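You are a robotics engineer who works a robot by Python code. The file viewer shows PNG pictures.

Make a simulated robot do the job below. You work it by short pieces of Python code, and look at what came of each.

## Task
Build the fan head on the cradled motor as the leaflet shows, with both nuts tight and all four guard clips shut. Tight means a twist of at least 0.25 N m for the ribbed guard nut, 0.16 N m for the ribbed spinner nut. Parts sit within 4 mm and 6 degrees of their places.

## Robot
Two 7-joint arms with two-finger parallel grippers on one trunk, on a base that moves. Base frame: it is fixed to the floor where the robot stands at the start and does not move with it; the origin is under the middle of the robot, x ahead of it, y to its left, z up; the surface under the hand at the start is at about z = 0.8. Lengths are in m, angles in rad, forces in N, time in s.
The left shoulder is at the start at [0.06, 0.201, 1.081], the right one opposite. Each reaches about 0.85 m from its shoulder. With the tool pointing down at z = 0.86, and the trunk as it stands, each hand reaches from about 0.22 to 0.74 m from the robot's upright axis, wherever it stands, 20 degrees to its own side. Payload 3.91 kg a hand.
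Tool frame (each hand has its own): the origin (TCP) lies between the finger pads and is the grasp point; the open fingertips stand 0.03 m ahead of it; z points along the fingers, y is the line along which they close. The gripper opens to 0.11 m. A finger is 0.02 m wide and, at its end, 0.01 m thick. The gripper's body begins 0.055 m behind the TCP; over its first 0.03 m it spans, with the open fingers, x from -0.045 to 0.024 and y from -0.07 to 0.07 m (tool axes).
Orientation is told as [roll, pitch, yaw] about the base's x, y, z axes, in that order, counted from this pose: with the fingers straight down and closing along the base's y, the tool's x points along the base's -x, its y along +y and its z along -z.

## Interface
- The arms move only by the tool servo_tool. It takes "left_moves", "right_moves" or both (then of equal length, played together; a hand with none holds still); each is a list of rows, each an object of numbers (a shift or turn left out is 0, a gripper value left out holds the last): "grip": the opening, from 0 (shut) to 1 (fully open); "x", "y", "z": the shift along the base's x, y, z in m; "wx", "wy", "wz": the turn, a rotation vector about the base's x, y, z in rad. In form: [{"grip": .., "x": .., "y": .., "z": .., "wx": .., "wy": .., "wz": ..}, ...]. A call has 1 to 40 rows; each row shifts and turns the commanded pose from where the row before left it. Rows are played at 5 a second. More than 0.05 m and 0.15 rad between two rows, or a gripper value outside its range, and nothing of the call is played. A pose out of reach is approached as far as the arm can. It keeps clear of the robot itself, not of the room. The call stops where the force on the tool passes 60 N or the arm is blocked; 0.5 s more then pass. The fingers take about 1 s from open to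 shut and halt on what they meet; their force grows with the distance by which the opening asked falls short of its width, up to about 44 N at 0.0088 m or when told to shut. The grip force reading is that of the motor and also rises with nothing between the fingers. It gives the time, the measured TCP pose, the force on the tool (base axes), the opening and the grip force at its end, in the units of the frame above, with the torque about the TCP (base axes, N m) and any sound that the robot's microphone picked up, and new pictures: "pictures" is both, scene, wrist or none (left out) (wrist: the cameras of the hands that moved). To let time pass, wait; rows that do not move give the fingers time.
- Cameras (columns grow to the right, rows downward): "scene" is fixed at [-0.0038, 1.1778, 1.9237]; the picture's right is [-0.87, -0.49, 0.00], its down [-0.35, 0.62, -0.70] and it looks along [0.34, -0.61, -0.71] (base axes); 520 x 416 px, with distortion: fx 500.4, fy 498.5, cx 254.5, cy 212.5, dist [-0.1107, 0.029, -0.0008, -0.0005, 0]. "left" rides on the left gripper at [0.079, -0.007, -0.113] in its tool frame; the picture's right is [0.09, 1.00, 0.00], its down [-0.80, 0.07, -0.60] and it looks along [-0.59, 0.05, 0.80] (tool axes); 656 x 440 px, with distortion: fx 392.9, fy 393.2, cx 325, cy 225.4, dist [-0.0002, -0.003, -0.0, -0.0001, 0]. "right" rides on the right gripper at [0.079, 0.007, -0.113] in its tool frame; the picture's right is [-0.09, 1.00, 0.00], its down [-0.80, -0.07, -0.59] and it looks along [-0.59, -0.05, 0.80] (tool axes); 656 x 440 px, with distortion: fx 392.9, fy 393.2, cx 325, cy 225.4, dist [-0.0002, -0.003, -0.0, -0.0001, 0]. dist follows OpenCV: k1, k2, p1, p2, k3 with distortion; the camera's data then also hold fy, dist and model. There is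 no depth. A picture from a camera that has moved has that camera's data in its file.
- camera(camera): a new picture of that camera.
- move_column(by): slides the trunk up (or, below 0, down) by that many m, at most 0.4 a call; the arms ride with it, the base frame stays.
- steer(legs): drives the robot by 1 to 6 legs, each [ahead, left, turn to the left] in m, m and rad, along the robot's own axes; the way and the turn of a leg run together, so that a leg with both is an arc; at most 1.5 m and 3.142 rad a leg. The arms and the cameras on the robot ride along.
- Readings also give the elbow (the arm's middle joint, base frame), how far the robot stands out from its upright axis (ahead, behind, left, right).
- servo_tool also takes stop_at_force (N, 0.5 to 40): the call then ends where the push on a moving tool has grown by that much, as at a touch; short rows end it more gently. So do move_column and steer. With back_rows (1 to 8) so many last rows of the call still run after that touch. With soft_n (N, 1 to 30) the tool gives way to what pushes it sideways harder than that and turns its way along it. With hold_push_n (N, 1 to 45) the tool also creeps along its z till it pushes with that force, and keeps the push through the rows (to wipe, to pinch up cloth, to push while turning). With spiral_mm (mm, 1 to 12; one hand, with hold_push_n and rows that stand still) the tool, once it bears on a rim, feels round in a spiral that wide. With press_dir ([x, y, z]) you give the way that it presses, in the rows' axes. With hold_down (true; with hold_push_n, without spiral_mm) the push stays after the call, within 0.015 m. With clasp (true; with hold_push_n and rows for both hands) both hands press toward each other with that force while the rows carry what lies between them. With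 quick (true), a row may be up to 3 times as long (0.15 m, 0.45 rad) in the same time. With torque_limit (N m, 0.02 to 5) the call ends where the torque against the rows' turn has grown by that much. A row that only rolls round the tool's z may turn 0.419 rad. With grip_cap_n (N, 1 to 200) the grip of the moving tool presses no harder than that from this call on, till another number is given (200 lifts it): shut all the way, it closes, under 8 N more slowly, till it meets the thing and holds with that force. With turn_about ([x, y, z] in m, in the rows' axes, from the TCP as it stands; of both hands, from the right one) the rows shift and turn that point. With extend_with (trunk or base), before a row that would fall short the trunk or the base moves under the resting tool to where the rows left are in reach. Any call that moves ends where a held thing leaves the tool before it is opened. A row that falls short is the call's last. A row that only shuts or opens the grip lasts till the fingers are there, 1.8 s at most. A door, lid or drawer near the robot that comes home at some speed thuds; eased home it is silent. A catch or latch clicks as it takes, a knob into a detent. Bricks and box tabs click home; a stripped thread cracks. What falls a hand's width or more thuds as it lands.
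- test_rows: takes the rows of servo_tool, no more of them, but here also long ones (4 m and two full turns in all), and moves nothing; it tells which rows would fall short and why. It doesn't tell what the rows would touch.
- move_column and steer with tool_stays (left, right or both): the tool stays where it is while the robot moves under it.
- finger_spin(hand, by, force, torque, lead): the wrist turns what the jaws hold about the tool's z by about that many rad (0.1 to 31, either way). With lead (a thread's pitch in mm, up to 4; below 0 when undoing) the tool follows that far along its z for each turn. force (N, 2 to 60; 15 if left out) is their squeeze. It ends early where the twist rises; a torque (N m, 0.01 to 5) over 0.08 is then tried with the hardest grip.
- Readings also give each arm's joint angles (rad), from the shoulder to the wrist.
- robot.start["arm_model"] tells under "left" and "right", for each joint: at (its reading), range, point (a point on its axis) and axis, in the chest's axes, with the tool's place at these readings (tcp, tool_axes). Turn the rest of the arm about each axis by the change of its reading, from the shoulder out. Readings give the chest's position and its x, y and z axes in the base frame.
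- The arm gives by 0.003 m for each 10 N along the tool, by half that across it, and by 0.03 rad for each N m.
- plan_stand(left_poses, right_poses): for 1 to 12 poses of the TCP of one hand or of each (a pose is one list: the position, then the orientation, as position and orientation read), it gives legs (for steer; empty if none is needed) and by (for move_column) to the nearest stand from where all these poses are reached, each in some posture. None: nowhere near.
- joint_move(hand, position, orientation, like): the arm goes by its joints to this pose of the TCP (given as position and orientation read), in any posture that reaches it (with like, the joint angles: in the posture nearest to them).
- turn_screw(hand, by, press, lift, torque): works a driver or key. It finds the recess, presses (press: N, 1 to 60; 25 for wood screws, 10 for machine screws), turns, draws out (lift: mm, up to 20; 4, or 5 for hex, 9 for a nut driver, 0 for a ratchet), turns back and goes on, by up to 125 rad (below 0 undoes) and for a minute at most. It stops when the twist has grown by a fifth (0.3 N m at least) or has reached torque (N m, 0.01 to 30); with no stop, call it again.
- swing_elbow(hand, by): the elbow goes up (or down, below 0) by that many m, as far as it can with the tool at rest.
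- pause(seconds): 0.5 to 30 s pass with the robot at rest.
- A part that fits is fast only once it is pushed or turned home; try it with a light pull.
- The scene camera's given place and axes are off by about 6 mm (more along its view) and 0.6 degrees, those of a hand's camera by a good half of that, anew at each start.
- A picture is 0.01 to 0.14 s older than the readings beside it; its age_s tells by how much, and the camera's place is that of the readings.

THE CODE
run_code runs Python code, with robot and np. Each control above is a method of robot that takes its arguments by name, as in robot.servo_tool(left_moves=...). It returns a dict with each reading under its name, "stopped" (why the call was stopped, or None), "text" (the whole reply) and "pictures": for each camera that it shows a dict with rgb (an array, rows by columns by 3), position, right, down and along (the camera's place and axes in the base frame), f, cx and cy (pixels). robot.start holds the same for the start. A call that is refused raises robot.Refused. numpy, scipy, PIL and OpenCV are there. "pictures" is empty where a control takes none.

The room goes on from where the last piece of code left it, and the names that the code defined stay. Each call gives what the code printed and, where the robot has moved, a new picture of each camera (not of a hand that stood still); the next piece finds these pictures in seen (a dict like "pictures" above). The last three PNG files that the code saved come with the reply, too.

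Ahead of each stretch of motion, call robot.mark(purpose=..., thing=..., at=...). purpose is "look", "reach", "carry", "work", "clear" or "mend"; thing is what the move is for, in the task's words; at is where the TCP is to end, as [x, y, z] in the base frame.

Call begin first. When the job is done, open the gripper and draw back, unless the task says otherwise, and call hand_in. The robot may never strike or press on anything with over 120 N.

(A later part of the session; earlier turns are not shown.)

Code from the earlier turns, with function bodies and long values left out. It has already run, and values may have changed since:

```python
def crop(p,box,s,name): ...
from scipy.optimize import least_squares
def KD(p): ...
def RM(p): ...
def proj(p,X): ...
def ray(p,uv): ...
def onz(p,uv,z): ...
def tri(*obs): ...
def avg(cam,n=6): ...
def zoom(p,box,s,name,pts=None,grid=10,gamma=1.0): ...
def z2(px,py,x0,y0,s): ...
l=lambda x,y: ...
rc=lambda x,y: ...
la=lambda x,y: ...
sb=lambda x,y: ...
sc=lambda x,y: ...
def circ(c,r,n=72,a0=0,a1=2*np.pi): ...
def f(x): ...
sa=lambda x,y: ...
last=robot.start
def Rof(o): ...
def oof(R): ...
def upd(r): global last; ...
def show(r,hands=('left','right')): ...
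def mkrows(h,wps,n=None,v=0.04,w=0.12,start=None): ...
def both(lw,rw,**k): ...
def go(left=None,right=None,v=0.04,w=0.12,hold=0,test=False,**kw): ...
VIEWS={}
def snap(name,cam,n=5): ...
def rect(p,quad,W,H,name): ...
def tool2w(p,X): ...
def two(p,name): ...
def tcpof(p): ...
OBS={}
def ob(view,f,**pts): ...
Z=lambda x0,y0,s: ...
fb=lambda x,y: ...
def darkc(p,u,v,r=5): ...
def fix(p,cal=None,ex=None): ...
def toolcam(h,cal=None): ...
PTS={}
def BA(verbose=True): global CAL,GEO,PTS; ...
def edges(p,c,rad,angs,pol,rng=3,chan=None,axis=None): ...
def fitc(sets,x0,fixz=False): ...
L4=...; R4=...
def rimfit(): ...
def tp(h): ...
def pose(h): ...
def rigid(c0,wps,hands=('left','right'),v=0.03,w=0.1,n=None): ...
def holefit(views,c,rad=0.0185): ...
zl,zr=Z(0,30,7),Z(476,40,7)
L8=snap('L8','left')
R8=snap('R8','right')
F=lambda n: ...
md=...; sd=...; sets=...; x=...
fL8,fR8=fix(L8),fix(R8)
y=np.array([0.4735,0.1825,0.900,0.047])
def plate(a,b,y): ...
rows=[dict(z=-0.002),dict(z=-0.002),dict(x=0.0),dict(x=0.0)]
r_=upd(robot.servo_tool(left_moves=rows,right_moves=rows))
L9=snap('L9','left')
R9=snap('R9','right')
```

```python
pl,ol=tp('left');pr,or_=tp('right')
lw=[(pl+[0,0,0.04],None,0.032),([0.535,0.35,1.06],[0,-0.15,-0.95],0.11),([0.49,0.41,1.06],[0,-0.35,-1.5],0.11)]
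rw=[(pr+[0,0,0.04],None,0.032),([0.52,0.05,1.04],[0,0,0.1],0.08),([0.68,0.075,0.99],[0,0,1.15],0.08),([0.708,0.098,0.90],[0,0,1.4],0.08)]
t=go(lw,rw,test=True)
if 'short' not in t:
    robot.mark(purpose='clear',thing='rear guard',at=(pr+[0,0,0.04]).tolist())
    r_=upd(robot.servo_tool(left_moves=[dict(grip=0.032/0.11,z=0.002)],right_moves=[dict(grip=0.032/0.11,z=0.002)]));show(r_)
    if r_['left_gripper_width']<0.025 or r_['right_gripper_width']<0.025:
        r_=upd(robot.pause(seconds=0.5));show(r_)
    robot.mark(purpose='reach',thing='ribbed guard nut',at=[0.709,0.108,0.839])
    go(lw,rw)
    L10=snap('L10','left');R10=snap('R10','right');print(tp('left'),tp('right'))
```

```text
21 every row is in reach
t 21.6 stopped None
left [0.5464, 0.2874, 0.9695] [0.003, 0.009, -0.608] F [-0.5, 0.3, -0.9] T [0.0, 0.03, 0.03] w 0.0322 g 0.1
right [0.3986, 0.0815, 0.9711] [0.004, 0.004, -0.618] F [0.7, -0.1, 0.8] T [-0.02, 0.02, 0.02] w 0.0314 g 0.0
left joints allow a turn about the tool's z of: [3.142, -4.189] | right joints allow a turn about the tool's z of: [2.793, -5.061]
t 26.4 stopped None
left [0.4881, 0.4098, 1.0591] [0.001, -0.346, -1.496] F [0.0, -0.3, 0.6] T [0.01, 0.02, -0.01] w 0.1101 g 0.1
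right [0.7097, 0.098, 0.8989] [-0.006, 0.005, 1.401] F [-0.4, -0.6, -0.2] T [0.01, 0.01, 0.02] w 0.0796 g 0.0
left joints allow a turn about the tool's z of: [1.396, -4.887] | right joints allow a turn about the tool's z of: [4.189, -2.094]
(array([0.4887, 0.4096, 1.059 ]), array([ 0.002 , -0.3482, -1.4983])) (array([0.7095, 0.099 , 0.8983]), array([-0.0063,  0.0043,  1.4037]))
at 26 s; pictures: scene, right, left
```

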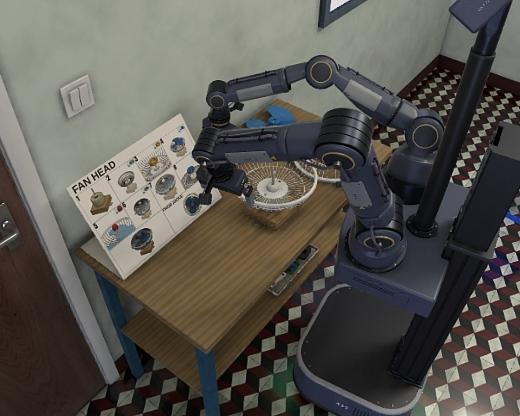

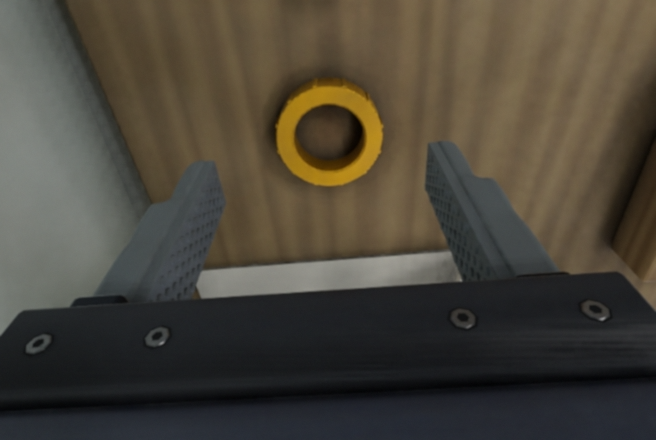

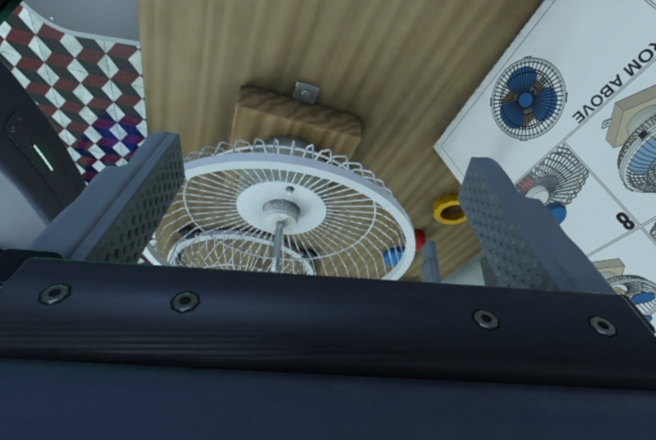

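```python
fR10=F('R10');YC=(1,0.3,-1.3)
x=np.array([0.7087,0.108,0.8162,0.026,0.0175])
for it in range(3):
    sets=[(fR10,edges(fR10,x[:3],x[3],range(10,150,5),1,5,YC),0),(fR10,edges(fR10,x[:3],x[4],range(0,360,5),-1,5,YC),1)]
    x,sd,md=fitc(sets,x,fixz=True)
print(x,sd,md)
zoom(fR10,(260,60,400,200),7,'a.png',pts=proj(fR10,np.r_[circ(x[:3],x[3],36),circ(x[:3],x[4],36),circ([x[0],x[1],0.801],x[3],36)]))
zoom(F('L10'),(220,70,480,280),5,'b.png',pts=proj(F('L10'),[PTS[k] for k in('tL1','tL2','c2','c3','lfc','yn','pinL','shaft')]))
YN=x
```

```text
[0.7086 0.107  0.8259 0.0275 0.0182] 0.13543327770268832 0.07599829708905548
at 26 s; pictures: a.png, b.png
```

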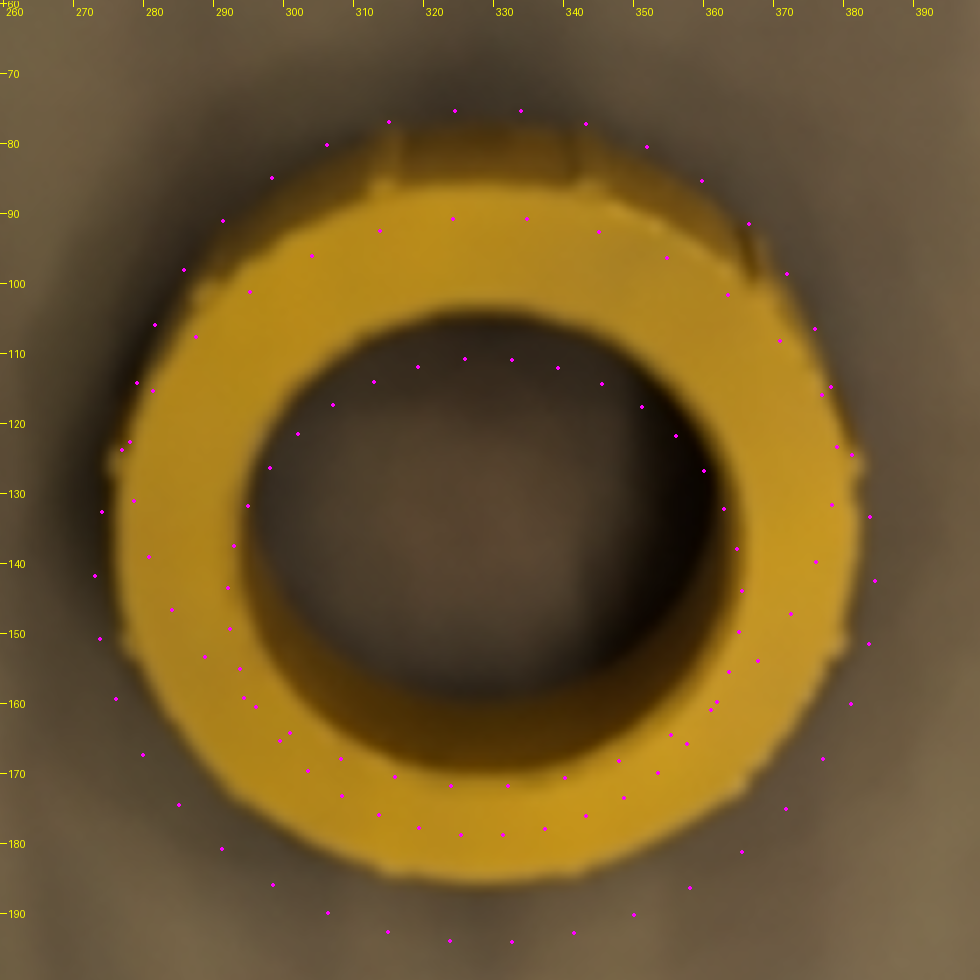

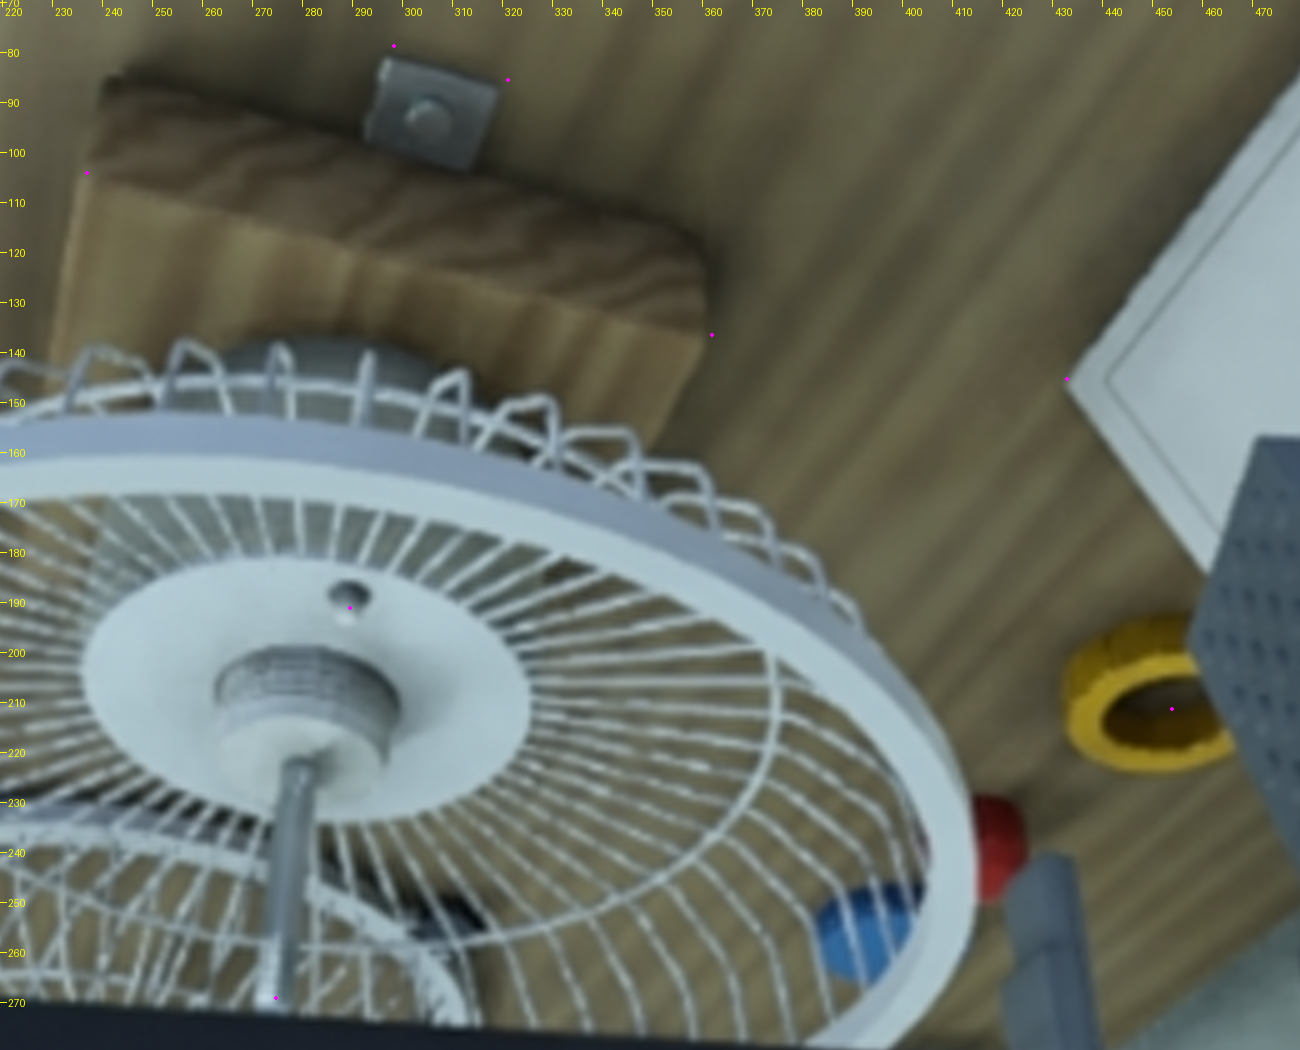

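```python
def fitc(sets,x0,fixz=False):
    x0=np.array(x0,float)
    def f(x):
        z=x0[2] if fixz else x[2]
        return np.r_[np.concatenate([np.linalg.norm(onz(p,uv,z)[:,:2]-x[:2],axis=1)-x[3+k] for p,uv,k in sets if len(uv)])*1000,(x[2]-x0[2])*(1000 if fixz else 0)]
    s=least_squares(f,x0,loss='soft_l1',f_scale=0.3,x_scale=0.001);return s.x,np.std(s.fun),np.median(np.abs(s.fun))
def nutfit(p,x,fixz=True,a0=range(10,150,5),a1=range(0,360,5)):
    x=np.array(x,float)
    for it in range(3):
        sets=[(p,edges(p,x[:3],x[3],a0,1,5,YC),0),(p,edges(p,x[:3],x[4],a1,-1,5,YC),1)]
        x,sd,md=fitc(sets,x,fixz=fixz)
    return x,sd
x,sd=nutfit(fR10,[0.7087,0.108,0.8162,0.0275,0.018]);print(x,sd)
OBS[('R10','yn')]=proj(fR10,x[:3])[0]
ob('L10',Z(220,70,5),tL1=(385,57),tL2=(500,89),c2=(86,178),c3=(706,337),lfc=(1064,384),yn=(1165,713))
ob('L6',zl,stop=(119,686));ob('R6',zr,stop=(1138,658))
BA()
fR10=F('R10');x,sd=nutfit(fR10,[*PTS['yn'],0.0275,0.018]);print(x,sd);YN=x
zoom(fR10,(260,60,400,200),7,'a.png',pts=proj(fR10,np.r_[circ(x[:3],x[3],36),circ(x[:3],x[4],36),circ([x[0],x[1],0.801],x[3],36),circ([x[0],x[1],0.801],x[4],36)]))
```

```text
[0.7086 0.1071 0.8162 0.0275 0.0182] 0.13503137318552205
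cost 70.07492025462966 162
{'left': array([-0.1142,  1.6046,  4.8677,  0.2408,  0.6212, -0.7734]), 'right': array([ 0.9928, -0.7918,  5.8067, -3.0643, -1.4569, -3.1227]), 'scene': array([ -2.9297,   0.0819,  -4.8929,   4.4681, -10.8175,   4.0939])}
sd [0.1339 0.4486 0.5239 1.0486 0.6824 0.635  0.1482 0.4594 0.5226 1.0758 0.7608 0.6733 4.1007 4.3366 2.9029 2.818  2.6584 1.9317]
geo [ 0.0569  0.0306  0.0097  0.0001  0.0237 -0.065   0.0259  0.0471]
[('L1', 'tL1', [0.3, 0.7]), ('L10', 'c3', [-0.1, 0.8])]
bd1 [ 0.6706 -0.2312  0.8389] [1.0802 0.9622 1.3333]
bh [ 0.6674 -0.2146  0.8387] [1.0618 0.9235 1.3255]
c1 [0.4006 0.1292 0.835 ] [0.4143 0.3564 0.9679]
c2 [0.4201 0.2557 0.8341] [0.3514 0.285  0.7379]
c3 [0.5469 0.2365 0.8345] [0.3152 0.2898 0.7161]
c4 [0.5263 0.1088 0.836 ] [0.9758 0.4095 2.1712]
cap [ 0.6754 -0.041   0.813 ] [1.2308 0.5562 1.8131]
clipA [ 0.5275 -0.0594  0.8137] [0.6409 0.5998 1.2981]
clipB [ 0.497  -0.2553  0.8141] [0.9279 1.2211 2.263 ]
fgh [ 0.4134 -0.1415  0.8612] [0.5602 0.6502 1.6609]
gc [0.5114 0.5296 0.8032] [0.6246 0.6221 1.4974]
gh1 [0.5277 0.4955 0.8048] [0.3822 0.2497 0.742 ]
gh2 [0.4949 0.5619 0.8047] [0.3442 0.2468 0.7286]
lf1 [0.6722 0.4212 0.8166] [1.3583 0.5362 2.0716]
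lf2 [0.6974 0.6162 0.8232] [3.2958 1.822  5.0832]
lf3 [0.7129 0.4148 0.8929] [1.2693 0.4802 1.5579]
lf4 [0.7653 0.4043 0.9613] [3.2598 1.0199 2.3233]
lf5 [0.7832 0.5071 0.96  ] [3.3247 0.3907 2.2841]
lf8 [0.7289 0.2132 0.9541] [2.9107 3.3431 2.4475]
lfa [0.6766 0.3174 0.8458] [0.5662 0.3586 0.891 ]
lfb [0.7205 0.5151 0.8754] [2.1868 0.4286 2.6294]
lfc [0.638  0.2118 0.8056] [0.5519 0.4866 0.9573]
lfr [0.7736 0.5181 0.9558] [1.5786 0.3701 1.2469]
pinL [0.4789 0.2191 0.9033] [0.3423 0.2442 0.7334]
pinR [0.4675 0.1456 0.9036] [0.3522 0.259  0.7362]
shaft [0.4731 0.1823 0.9686] [0.3344 0.2228 0.6635]
stop [0.4722 0.1834 0.9714] [0.3613 0.2851 0.6576]
tL1 [0.4752 0.2702 0.8026] [0.309  0.2822 0.7555]
tL2 [0.4985 0.2668 0.8031] [0.3106 0.3169 0.7819]
tR1 [0.4491 0.0983 0.8037] [0.4609 0.3508 1.1334]
tR2 [0.4718 0.0951 0.8049] [0.5079 0.3738 1.1906]
yn [0.7084 0.1072 0.8154] [0.2988 0.3186 0.7871]
[0.7087 0.107  0.8154 0.0277 0.0183] 0.13440660725049056
at 26 s; pictures: a.png
```

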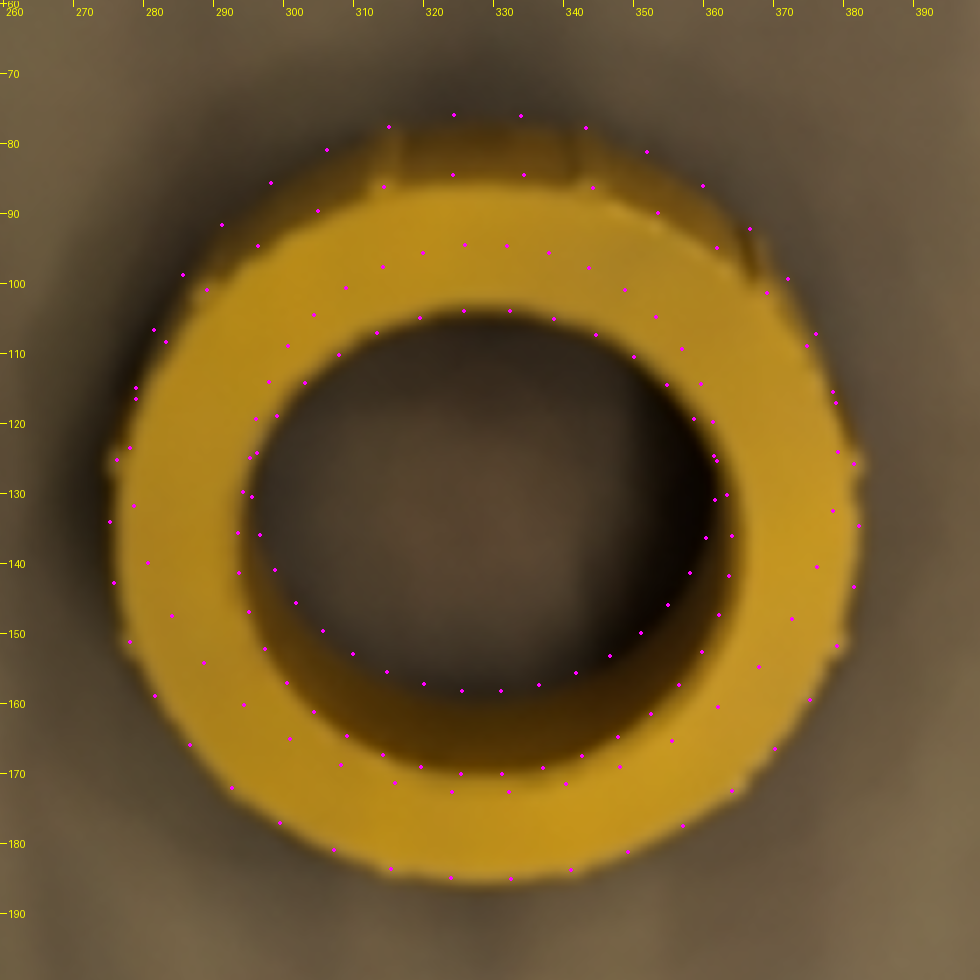

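```python
robot.mark(purpose='reach',thing='ribbed guard nut',at=[0.7086,0.107,0.839])
go(right=[([0.7086,0.107,0.86],[0,0,1.4],0.07),([0.7086,0.107,0.839],[0,0,1.4],0.07)],v=0.02)
print(tp('right'))
p,o=tp('right');d=np.array([0.7086,0.107,0.839])-p
row=dict(grip=0)
if np.abs(d).max()>0.001: row.update(x=d[0],y=d[1],z=d[2]);rows=[{k:v for k,v in row.items() if k!='grip'},dict(grip=0)]
else: rows=[row]
r_=upd(robot.servo_tool(right_moves=rows,grip_cap_n=25));show(r_,['right'])
R11=snap('R11','right');print(tp('right'))
```

```text
t 27.9 stopped None
right [0.7082, 0.1052, 0.8442] [-0.003, 0.003, 1.405] F [-2.3, 0.7, 9.6] T [-0.02, -0.22, -0.03] w 0.0694 g 0.0
right joints allow a turn about the tool's z of: [4.189, -2.094]
(array([0.7072, 0.1071, 0.8458]), array([-0.0032, -0.0025,  1.4033]))
t 31.4 stopped None
right [0.7119, 0.1054, 0.8449] [-0.01, -0.004, 1.398] F [2.3, -1.0, 20.3] T [-0.18, -0.11, 0.04] w 0.0 g 18.5
right joints allow a turn about the tool's z of: [4.189, -2.094]
(array([0.713 , 0.1071, 0.8459]), array([-0.0095, -0.0077,  1.3979]))
at 31 s; pictures: scene, right
```

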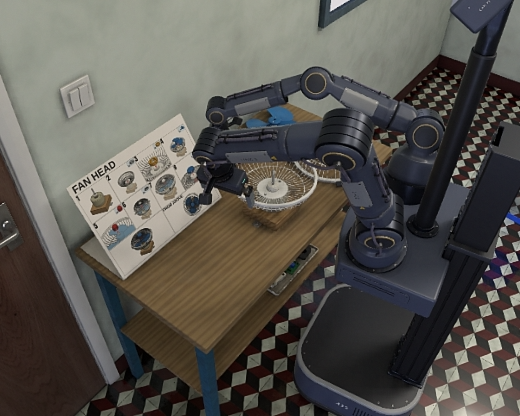

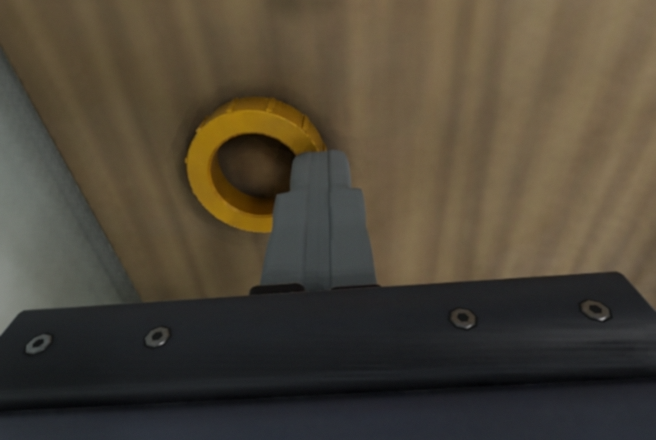

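```python
fR11=F('R11');c=onz(fR11,[(257,171)],0.8154)[0];print(c)
x,sd=nutfit(fR11,[*c,0.0277,0.0183],a0=range(-10,100,5),a1=range(-130,100,5));print(x,sd)
zoom(fR11,(170,80,370,250),5,'a.png',pts=proj(fR11,np.r_[circ(x[:3],x[3],36),circ(x[:3],x[4],36)]))
print(last['right_joint angles'],last['right_elbow'],last['chest position'])
go(right=[([0.715,0.107,0.87],[0,0,1.4],0.1),([x[0],x[1],0.87],None,None),([x[0],x[1],0.839],None,None)],test=True,v=0.01)
```

```text
[0.7378 0.0991 0.8154]
[0.7387 0.1014 0.8154 0.0281 0.0186] 0.08940323201625186
[-0.197, 1.403, 0.176, 0.66, -0.553, 1.21, -0.935] [0.4483, -0.025, 1.1546] [0.06, 0.1324, 1.0818]
9 every row is in reach
at 31 s; pictures: scene, a.png
```

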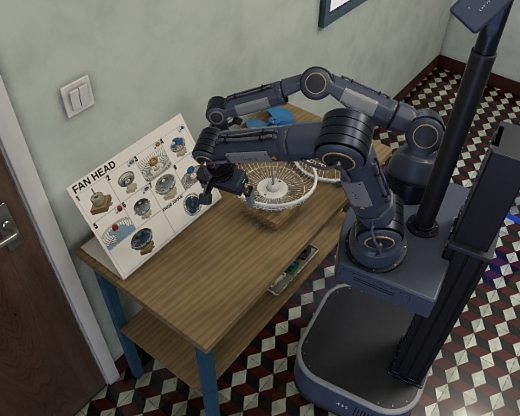

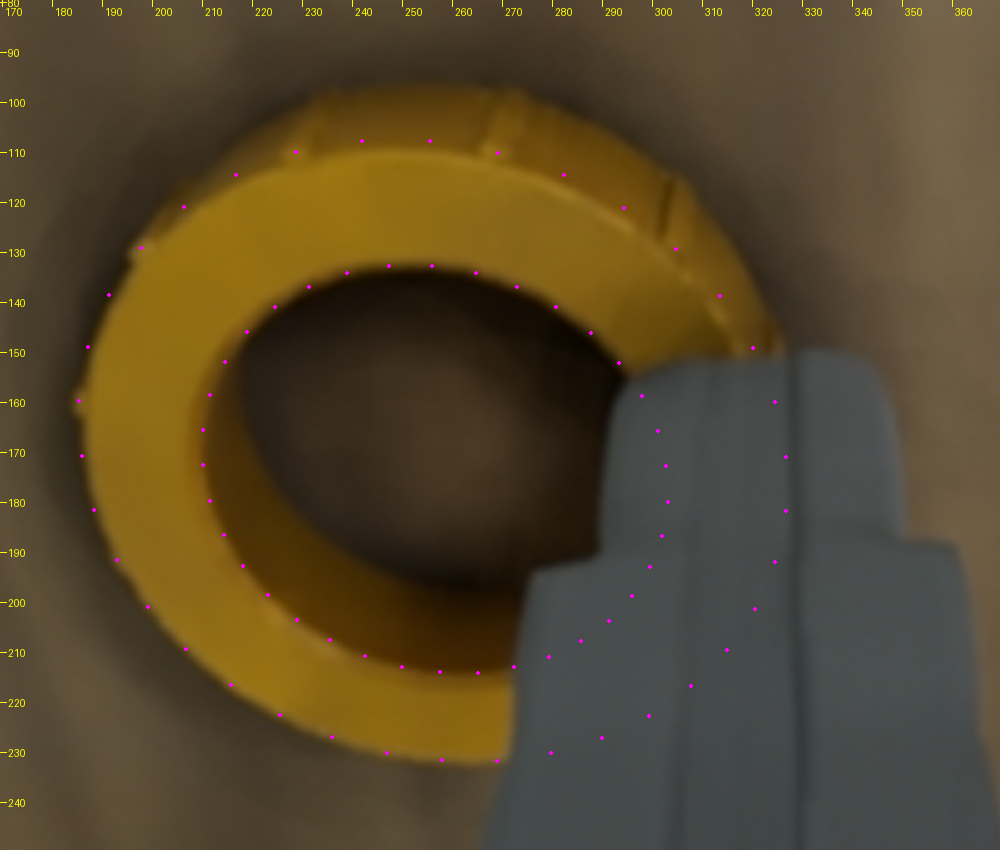

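```python
robot.mark(purpose='mend',thing='ribbed guard nut',at=[0.7387,0.1014,0.86])
rows=[dict(z=0.012),dict(z=0.014),dict(z=0.004,x=0.008,y=-0.002,grip=0.85),dict(x=0.01,y=-0.002),dict(x=0.008,y=-0.0015),dict(x=0.002),dict(x=0.0)]
r_=upd(robot.servo_tool(right_moves=rows));show(r_,['right'])
R12=snap('R12','right');print(tp('right'))
x,sd=nutfit(F('R12'),x);print(x,sd)
zoom(F('R12'),(170,60,480,250),4,'a.png',pts=proj(F('R12'),np.r_[circ(x[:3],x[3],36),circ(x[:3],x[4],36)]))
```

```text
t 33.1 stopped None
right [0.7387, 0.1015, 0.8628] [0.007, 0.004, 1.401] F [0.4, 0.0, 0.1] T [-0.02, -0.03, 0.03] w 0.0939 g 0.1
right joints allow a turn about the tool's z of: [4.014, -1.92]
(array([0.7401, 0.1041, 0.8636]), array([ 0.0041, -0.001 ,  1.3996]))
[0.7379 0.1032 0.8154 0.028  0.0185] 0.10772120370310459
at 33 s; pictures: scene, right, a.png
```

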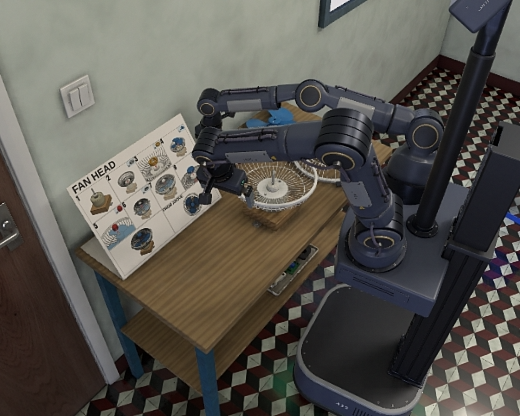

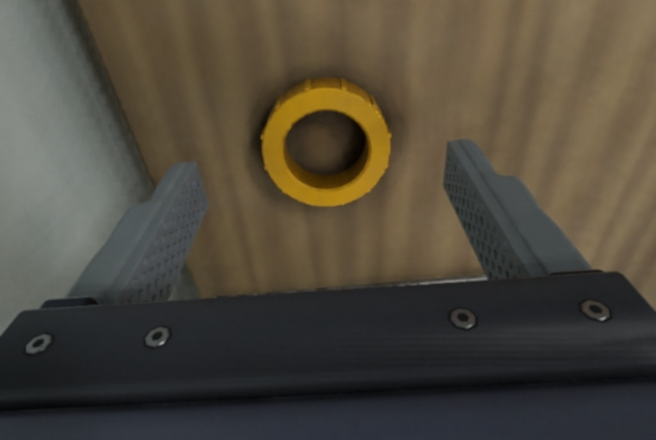

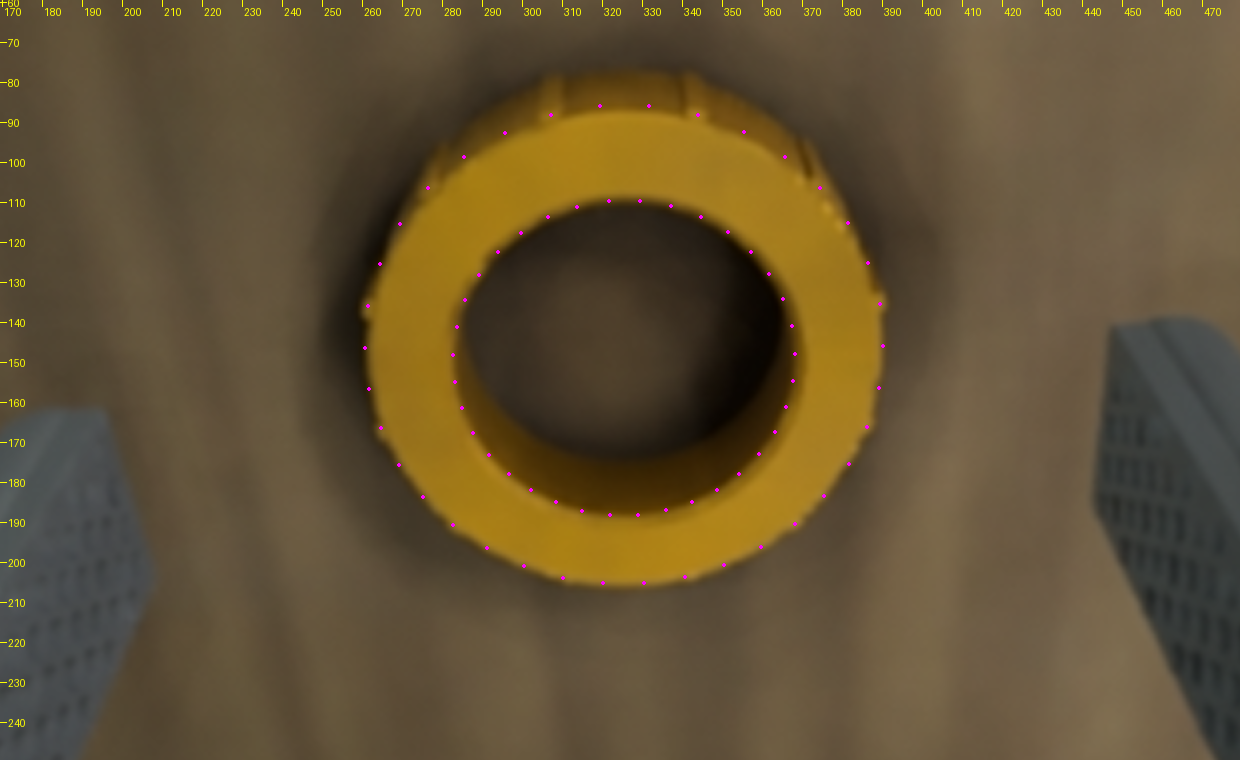

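```python
robot.mark(purpose='reach',thing='ribbed guard nut',at=[0.738,0.103,0.839])
rows=[dict(x=-0.0022,y=-0.0009,z=-0.004)]+[dict(z=-0.005)]*4
r_=upd(robot.servo_tool(right_moves=rows,stop_at_force=5));show(r_,['right'])
R13=snap('R13','right');p,o=tp('right');x,sd=nutfit(F('R13'),x);print(p,o,x,sd)
if r_['stopped'] is None and abs(r_['right_contact_force'][2])<2 and np.linalg.norm(x[:2]-p[:2])<0.003:
    r_=upd(robot.servo_tool(right_moves=[dict(grip=0.3)],grip_cap_n=25));show(r_,['right'])
    R14=snap('R14','right');p,o=tp('right');x,sd=nutfit(F('R14'),x,a0=range(50,110,5),a1=range(-150,150,5));print(p,o,x,sd)
```

```text
t 35.1 stopped None
right [0.7345, 0.1008, 0.8404] [0.006, 0.0, 1.399] F [0.3, -0.4, -0.5] T [0.03, -0.02, 0.0] w 0.0939 g 0.1
right joints allow a turn about the tool's z of: [4.189, -1.92]
[0.7351 0.1022 0.8401] [ 0.0075 -0.0005  1.4009] [0.7362 0.1014 0.8154 0.0278 0.0184] 0.09609908854469451
t 37.5 stopped None
right [0.7346, 0.1008, 0.8406] [0.004, 0.0, 1.399] F [0.2, 0.2, 0.3] T [0.02, -0.01, 0.02] w 0.054 g 25.7
right joints allow a turn about the tool's z of: [4.189, -1.92]
[0.7342 0.1011 0.8414] [ 0.0029 -0.0002  1.4002] [0.7341 0.1014 0.8154 0.0283 0.0187] 0.08065083853894053
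at 37 s; pictures: scene, right
```

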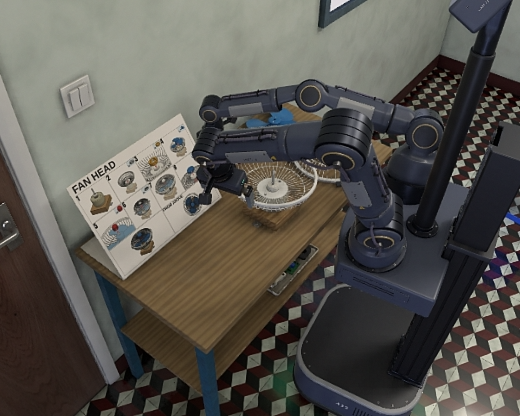

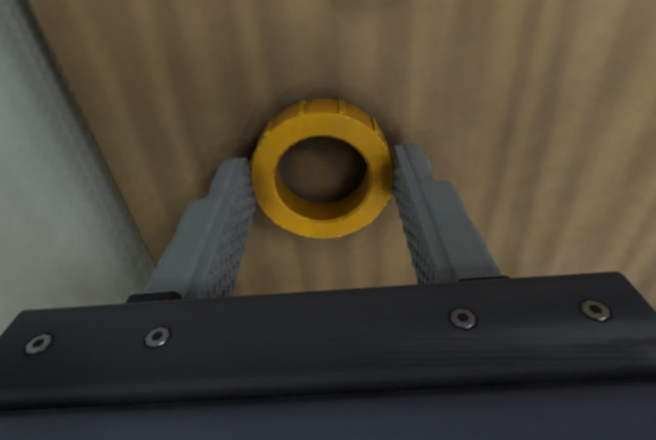

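```python
M=np.array([0.4730,0.1829])
rw=[([0.728,0.101,0.885],None,None),([0.675,0.112,0.995],None,None),([0.57,0.152,1.04],None,None),([M[0]+0.004,M[1]-0.001,1.037],[0,0,1.5],None),([M[0],M[1],1.02],None,None),([M[0],M[1],1.0],None,None),([M[0],M[1],0.985],None,None),([M[0],M[1],0.968],None,None)]
robot.mark(purpose='carry',thing='ribbed guard nut',at=[M[0],M[1],0.955])
a=mkrows('right',rw[:5],v=0.035);d=np.array([M[0],M[1],0.968])-np.array([M[0],M[1],1.02])
a+=[dict(z=-0.008),dict(z=-0.014),dict(z=-0.014),dict(z=-0.01),dict(z=-0.006)]
t=robot.test_rows(right_moves=a)['text'];print(len(a),t)
if 'short' not in t:
    r_=upd(robot.servo_tool(right_moves=a));show(r_,['right'])
    R15=snap('R15','right');L15=snap('L15','left');print(tp('right'))
    zoom(R15,(220,60,420,280),5,'a.png');zoom(L15,(210,160,350,280),7,'b.png')
```

```text
18 every row is in reach
t 41.4 stopped None
right [0.4722, 0.1825, 0.9671] [-0.005, -0.003, 1.5] F [-0.4, -0.3, -0.7] T [-0.03, -0.03, 0.01] w 0.054 g 25.6
right joints allow a turn about the tool's z of: [4.712, -2.967]
(array([0.4728, 0.1822, 0.967 ]), array([-0.0036, -0.0032,  1.4992]))
at 41 s; pictures: scene, right, a.png, b.png
```

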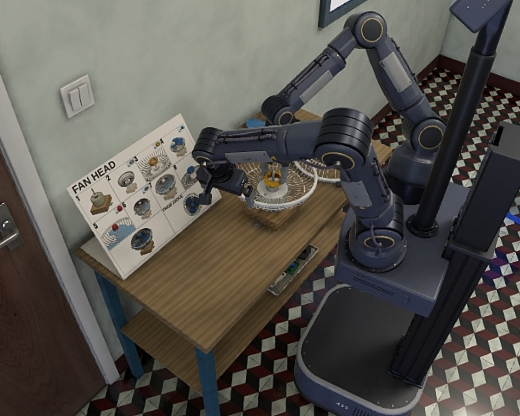

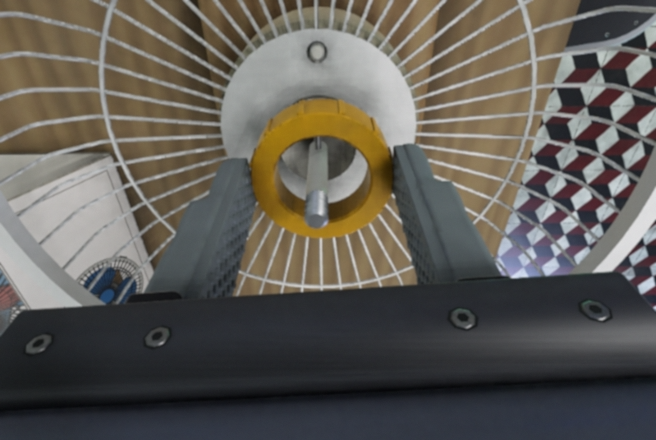

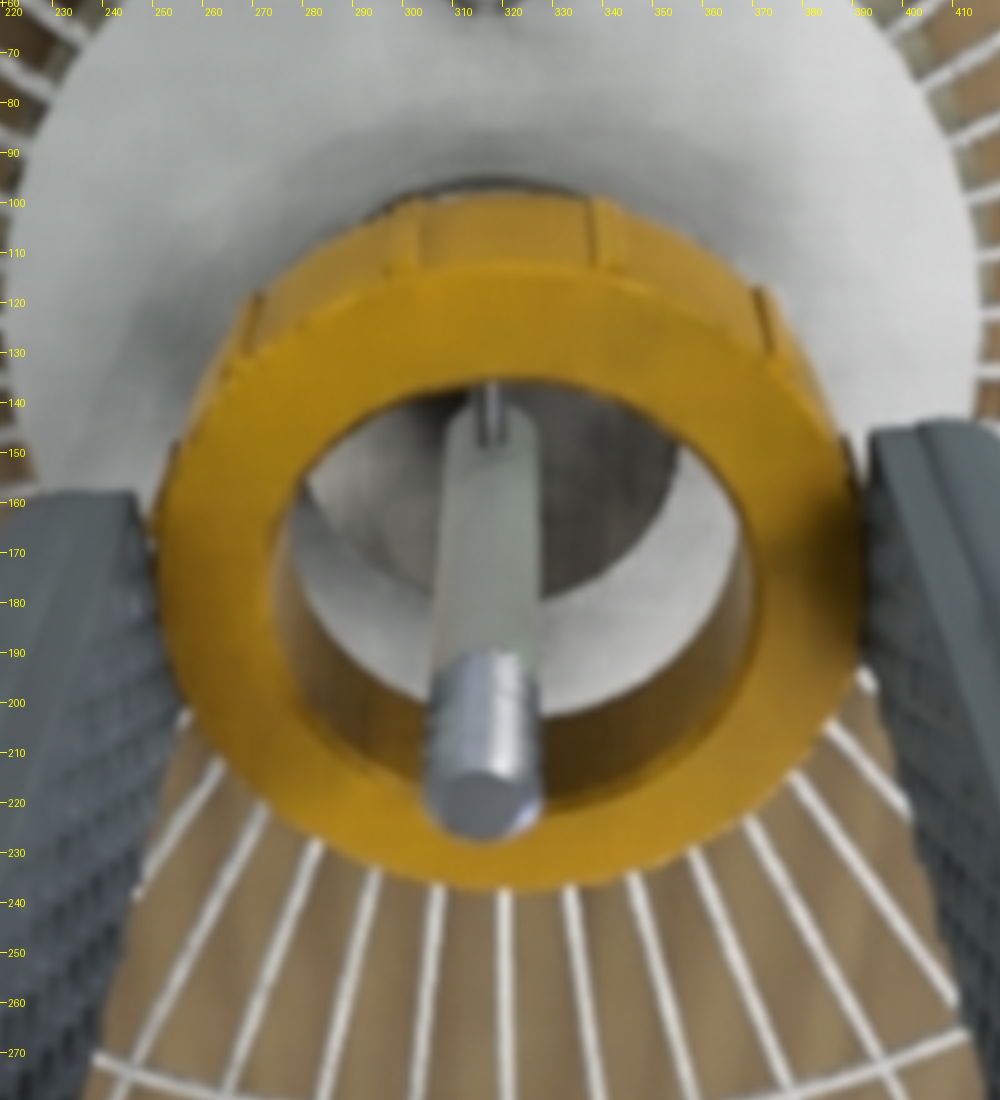

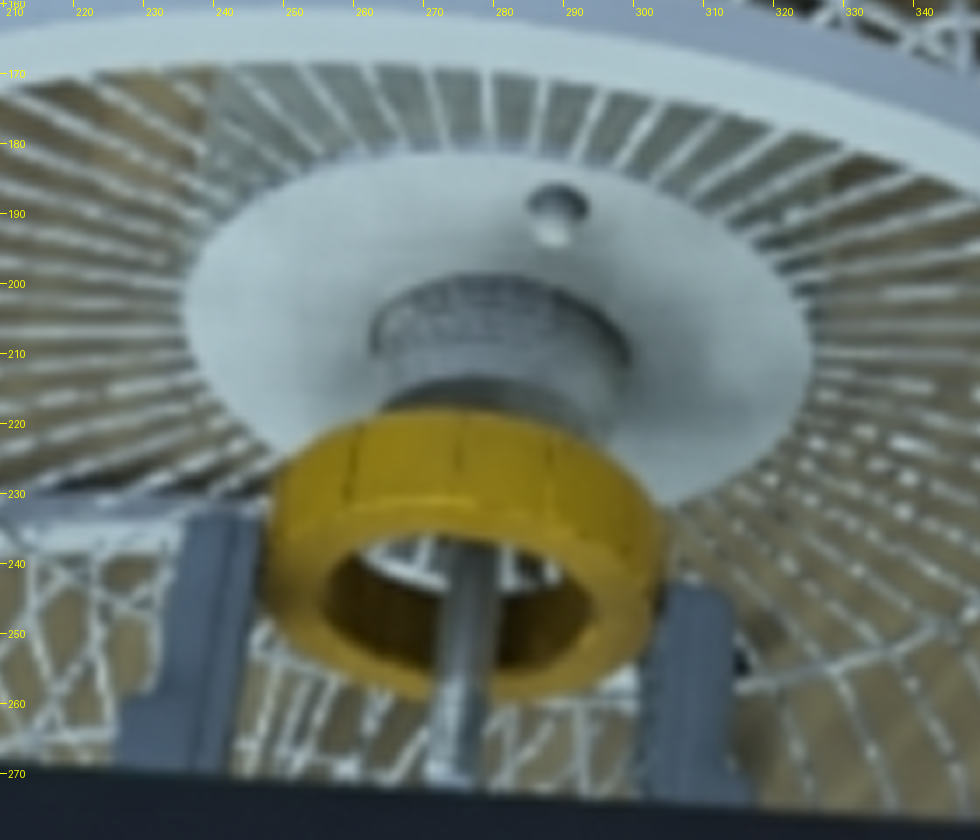

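```python
fR15=F('R15');p,o=tp('right')
x,sd=nutfit(fR15,[p[0],p[1],p[2]-0.0255,0.0277,0.0183],a0=list(range(50,75,4))+list(range(105,130,4)),a1=list(range(-150,-30,5)));print('nut',x,sd,x[:2]-p[:2])
print('shaft top',onz(fR15,[Z(220,60,5)(481,806)],0.9712))
y=np.array([0.473,0.183,0.900,0.046])
for it in range(3):
    y,sd,md=fitc([(fR15,edges(fR15,y[:3],y[3],list(range(-180,-120,3))+list(range(-60,0,3)),1,5),0)],y,fixz=True)
print('plate',y,sd)
y=np.array([0.473,0.183,0.9165,0.0165])
for it in range(3):
    y,sd,md=fitc([(fR15,edges(fR15,y[:3],y[3],list(range(20,65,3))+list(range(110,160,3)),-1,5),0)],y,fixz=True)
print('collar',y,sd)
zoom(fR15,(210,20,430,250),4.5,'a.png',pts=proj(fR15,np.r_[circ(x[:3],x[3],36),circ(x[:3],x[4],36),circ(y[:3],y[3],36)]))
```

```text
nut [0.473  0.1827 0.9415 0.0277 0.0192] 0.09562798012027561 [0.0001 0.0005]
shaft top [[0.4743 0.1799 0.9712]]
plate [0.4747 0.181  0.9    0.0458] 0.08485249024093718
Traceback (most recent call last):
  File "code35", line 11, in <module>
    y,sd,md=fitc([(fR15,edges(fR15,y[:3],y[3],list(range(20,65,3))+list(range(110,160,3)),-1,5),0)],y,fixz=True)
            ~~~~^^^^^^^^^^^^^^^^^^^^^^^^^^^^^^^^^^^^^^^^^^^^^^^^^^^^^^^^^^^^^^^^^^^^^^^^^^^^^^^^^^^^^^^^^^^^^^^^
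  File "code29", line 7, in fitc
    s=least_squares(f,x0,loss='soft_l1',f_scale=0.3,x_scale=0.001);return s.x,np.std(s.fun),np.median(np.abs(s.fun))
  File "code29", line 6, in f
    return np.r_[np.concatenate([np.linalg.norm(onz(p,uv,z)[:,:2]-x[:2],axis=1)-x[3+k] for p,uv,k in sets if len(uv)])*1000,(x[2]-x0[2])*(1000 if fixz else 0)]
                 ~~~~~~~~~~~~~~^^^^^^^^^^^^^^^^^^^^^^^^^^^^^^^^^^^^^^^^^^^^^^^^^^^^^^^^^^^^^^^^^^^^^^^^^^^^^^^^^^^^^^^
ValueError: need at least one array to concatenate
at 41 s; pictures: none, as the robot has not moved
```

```python
robot.mark(purpose='carry',thing='ribbed guard nut',at=[0.474,0.181,0.952])
rows=[dict(x=0.0014,y=-0.0018,z=-0.002,wx=0.004,wy=0.003)]+[dict(z=-0.003)]*7
r_=upd(robot.servo_tool(right_moves=rows,stop_at_force=5));show(r_,['right'])
R16=snap('R16','right');L16=snap('L16','left');print(tp('right'))
zoom(R16,(220,60,420,280),5,'a.png');zoom(L16,(210,160,350,280),7,'b.png')
```

```text
t 43.8 stopped stopped in row 8 (right hand): the force on the tool changed by as much as was asked; the commanded pose now lies on the row's line, as far along as the tool got
right [0.4745, 0.18, 0.945] [0.001, -0.008, 1.5] F [0.9, 2.2, -0.8] T [0.01, 0.0, 0.01] w 0.054 g 25.6
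right joints allow a turn about the tool's z of: [4.712, -2.967] | stopped in row 8 (right hand): the force on the tool changed by as much as was asked; the commanded pose now lies on the row's line, as far along as the tool got
(array([0.4742, 0.1819, 0.9455]), array([ 0.0013, -0.0117,  1.5002]))
at 44 s; pictures: scene, right, a.png, b.png
```

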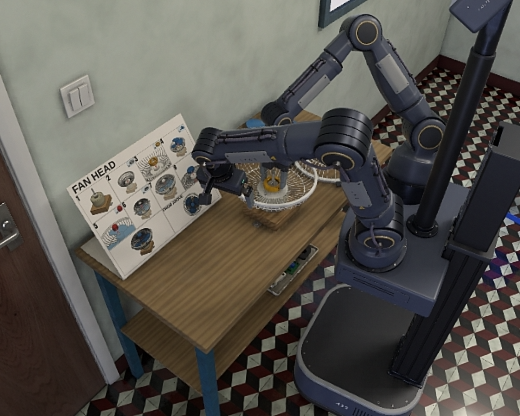

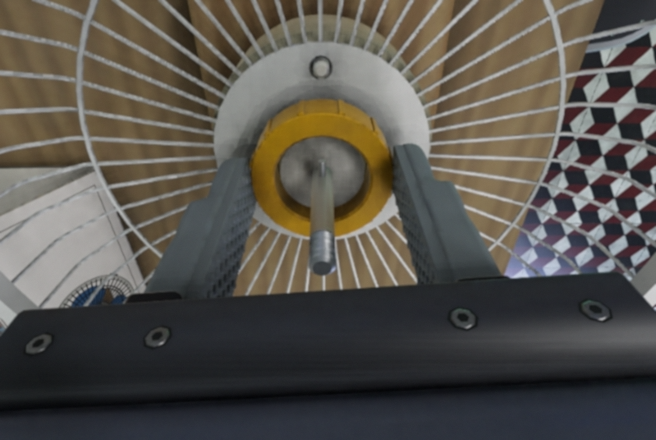

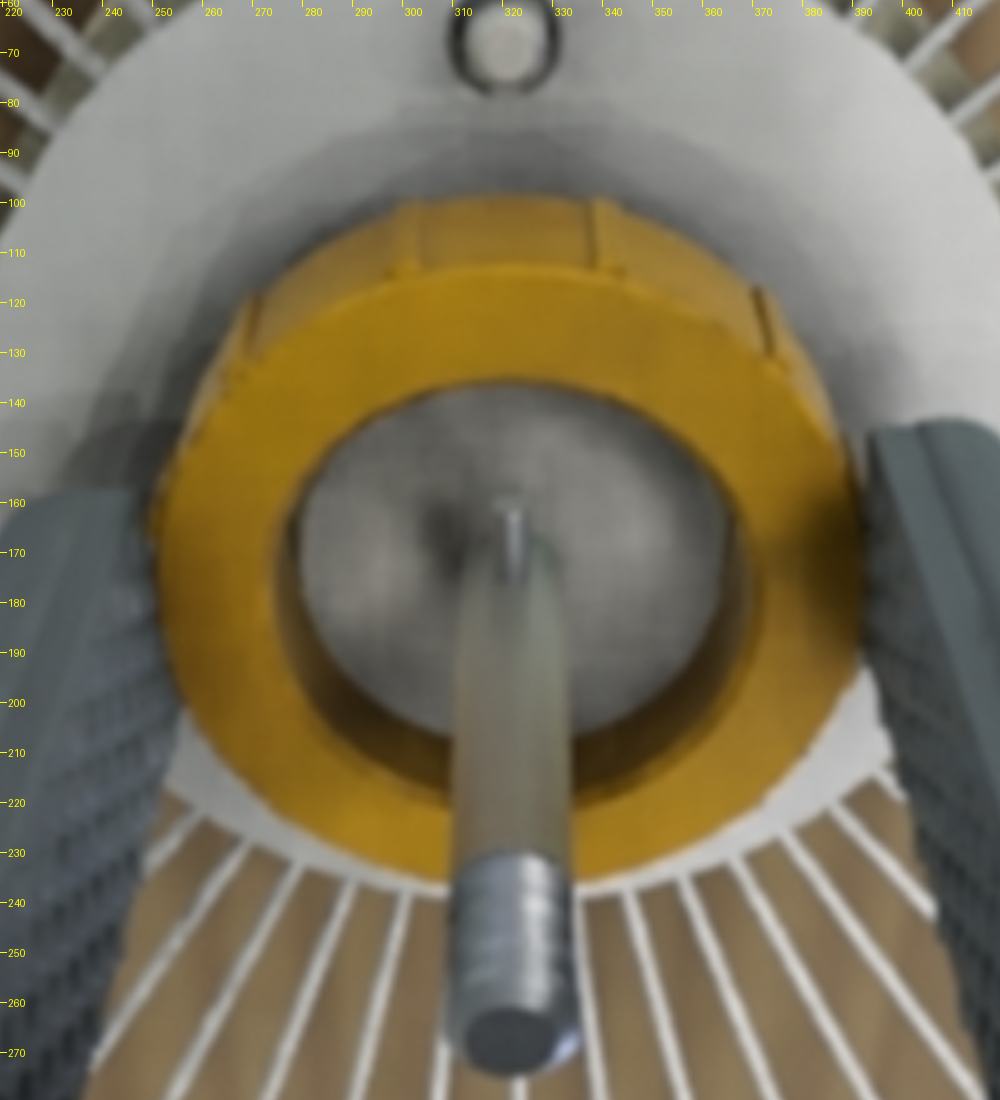

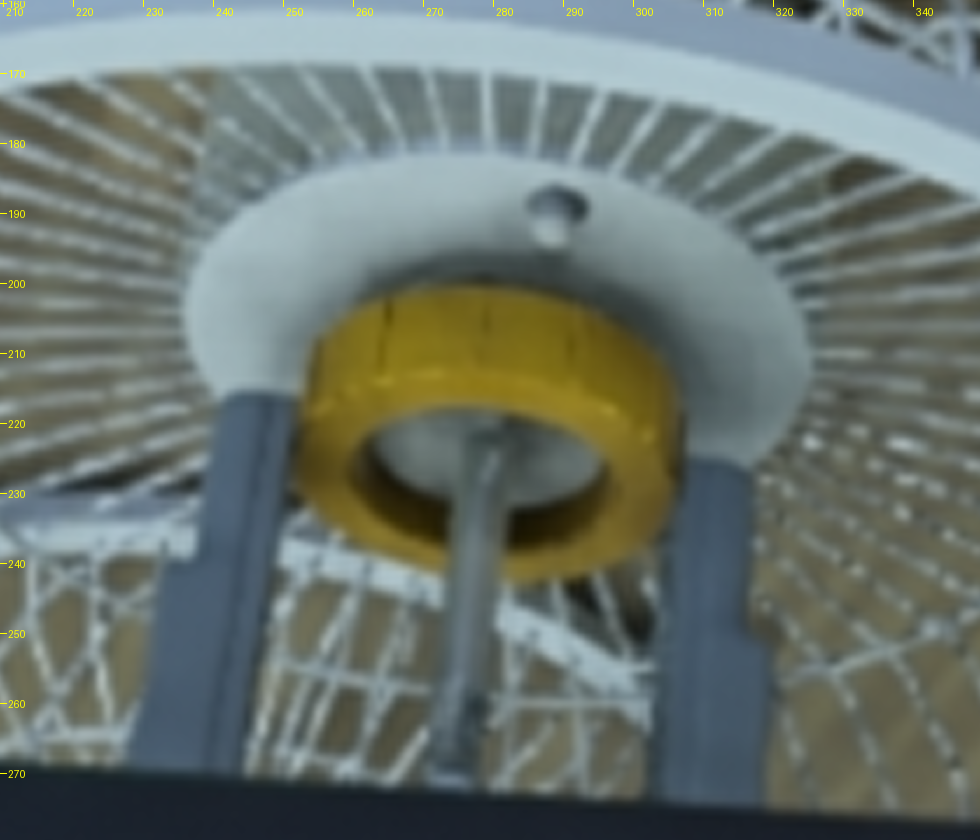

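```python
robot.mark(purpose='work',thing='ribbed guard nut',at=[0.474,0.181,0.94])
rows=[dict(wy=0.006)]+[dict(wz=-0.15)]+[dict(wz=-0.3)]*13+[dict(wz=-0.15)]
r_=upd(robot.servo_tool(right_moves=rows,hold_push_n=5,torque_limit=0.2));show(r_,['right'])
R17=snap('R17','right');L17=snap('L17','left');print(tp('right'))
zoom(R17,(220,60,420,280),5,'a.png');zoom(L17,(210,160,350,280),7,'b.png')
```

```text
t 44.9 stopped stopped in row 3 (right hand): the torque grew by the amount asked; the commanded pose is now the measured one
right [0.4744, 0.18, 0.9449] [0.003, -0.006, 1.407] F [-1.0, 1.8, -1.4] T [0.04, -0.05, 0.01] w 0.054 g 25.4
right joints allow a turn about the tool's z of: [4.538, -2.967] | stopped in row 3 (right hand): the torque grew by the amount asked; the commanded pose is now the measured one
(array([0.4757, 0.1824, 0.9454]), array([ 0.0048, -0.0095,  1.4044]))
at 45 s; pictures: scene, right, a.png, b.png
```

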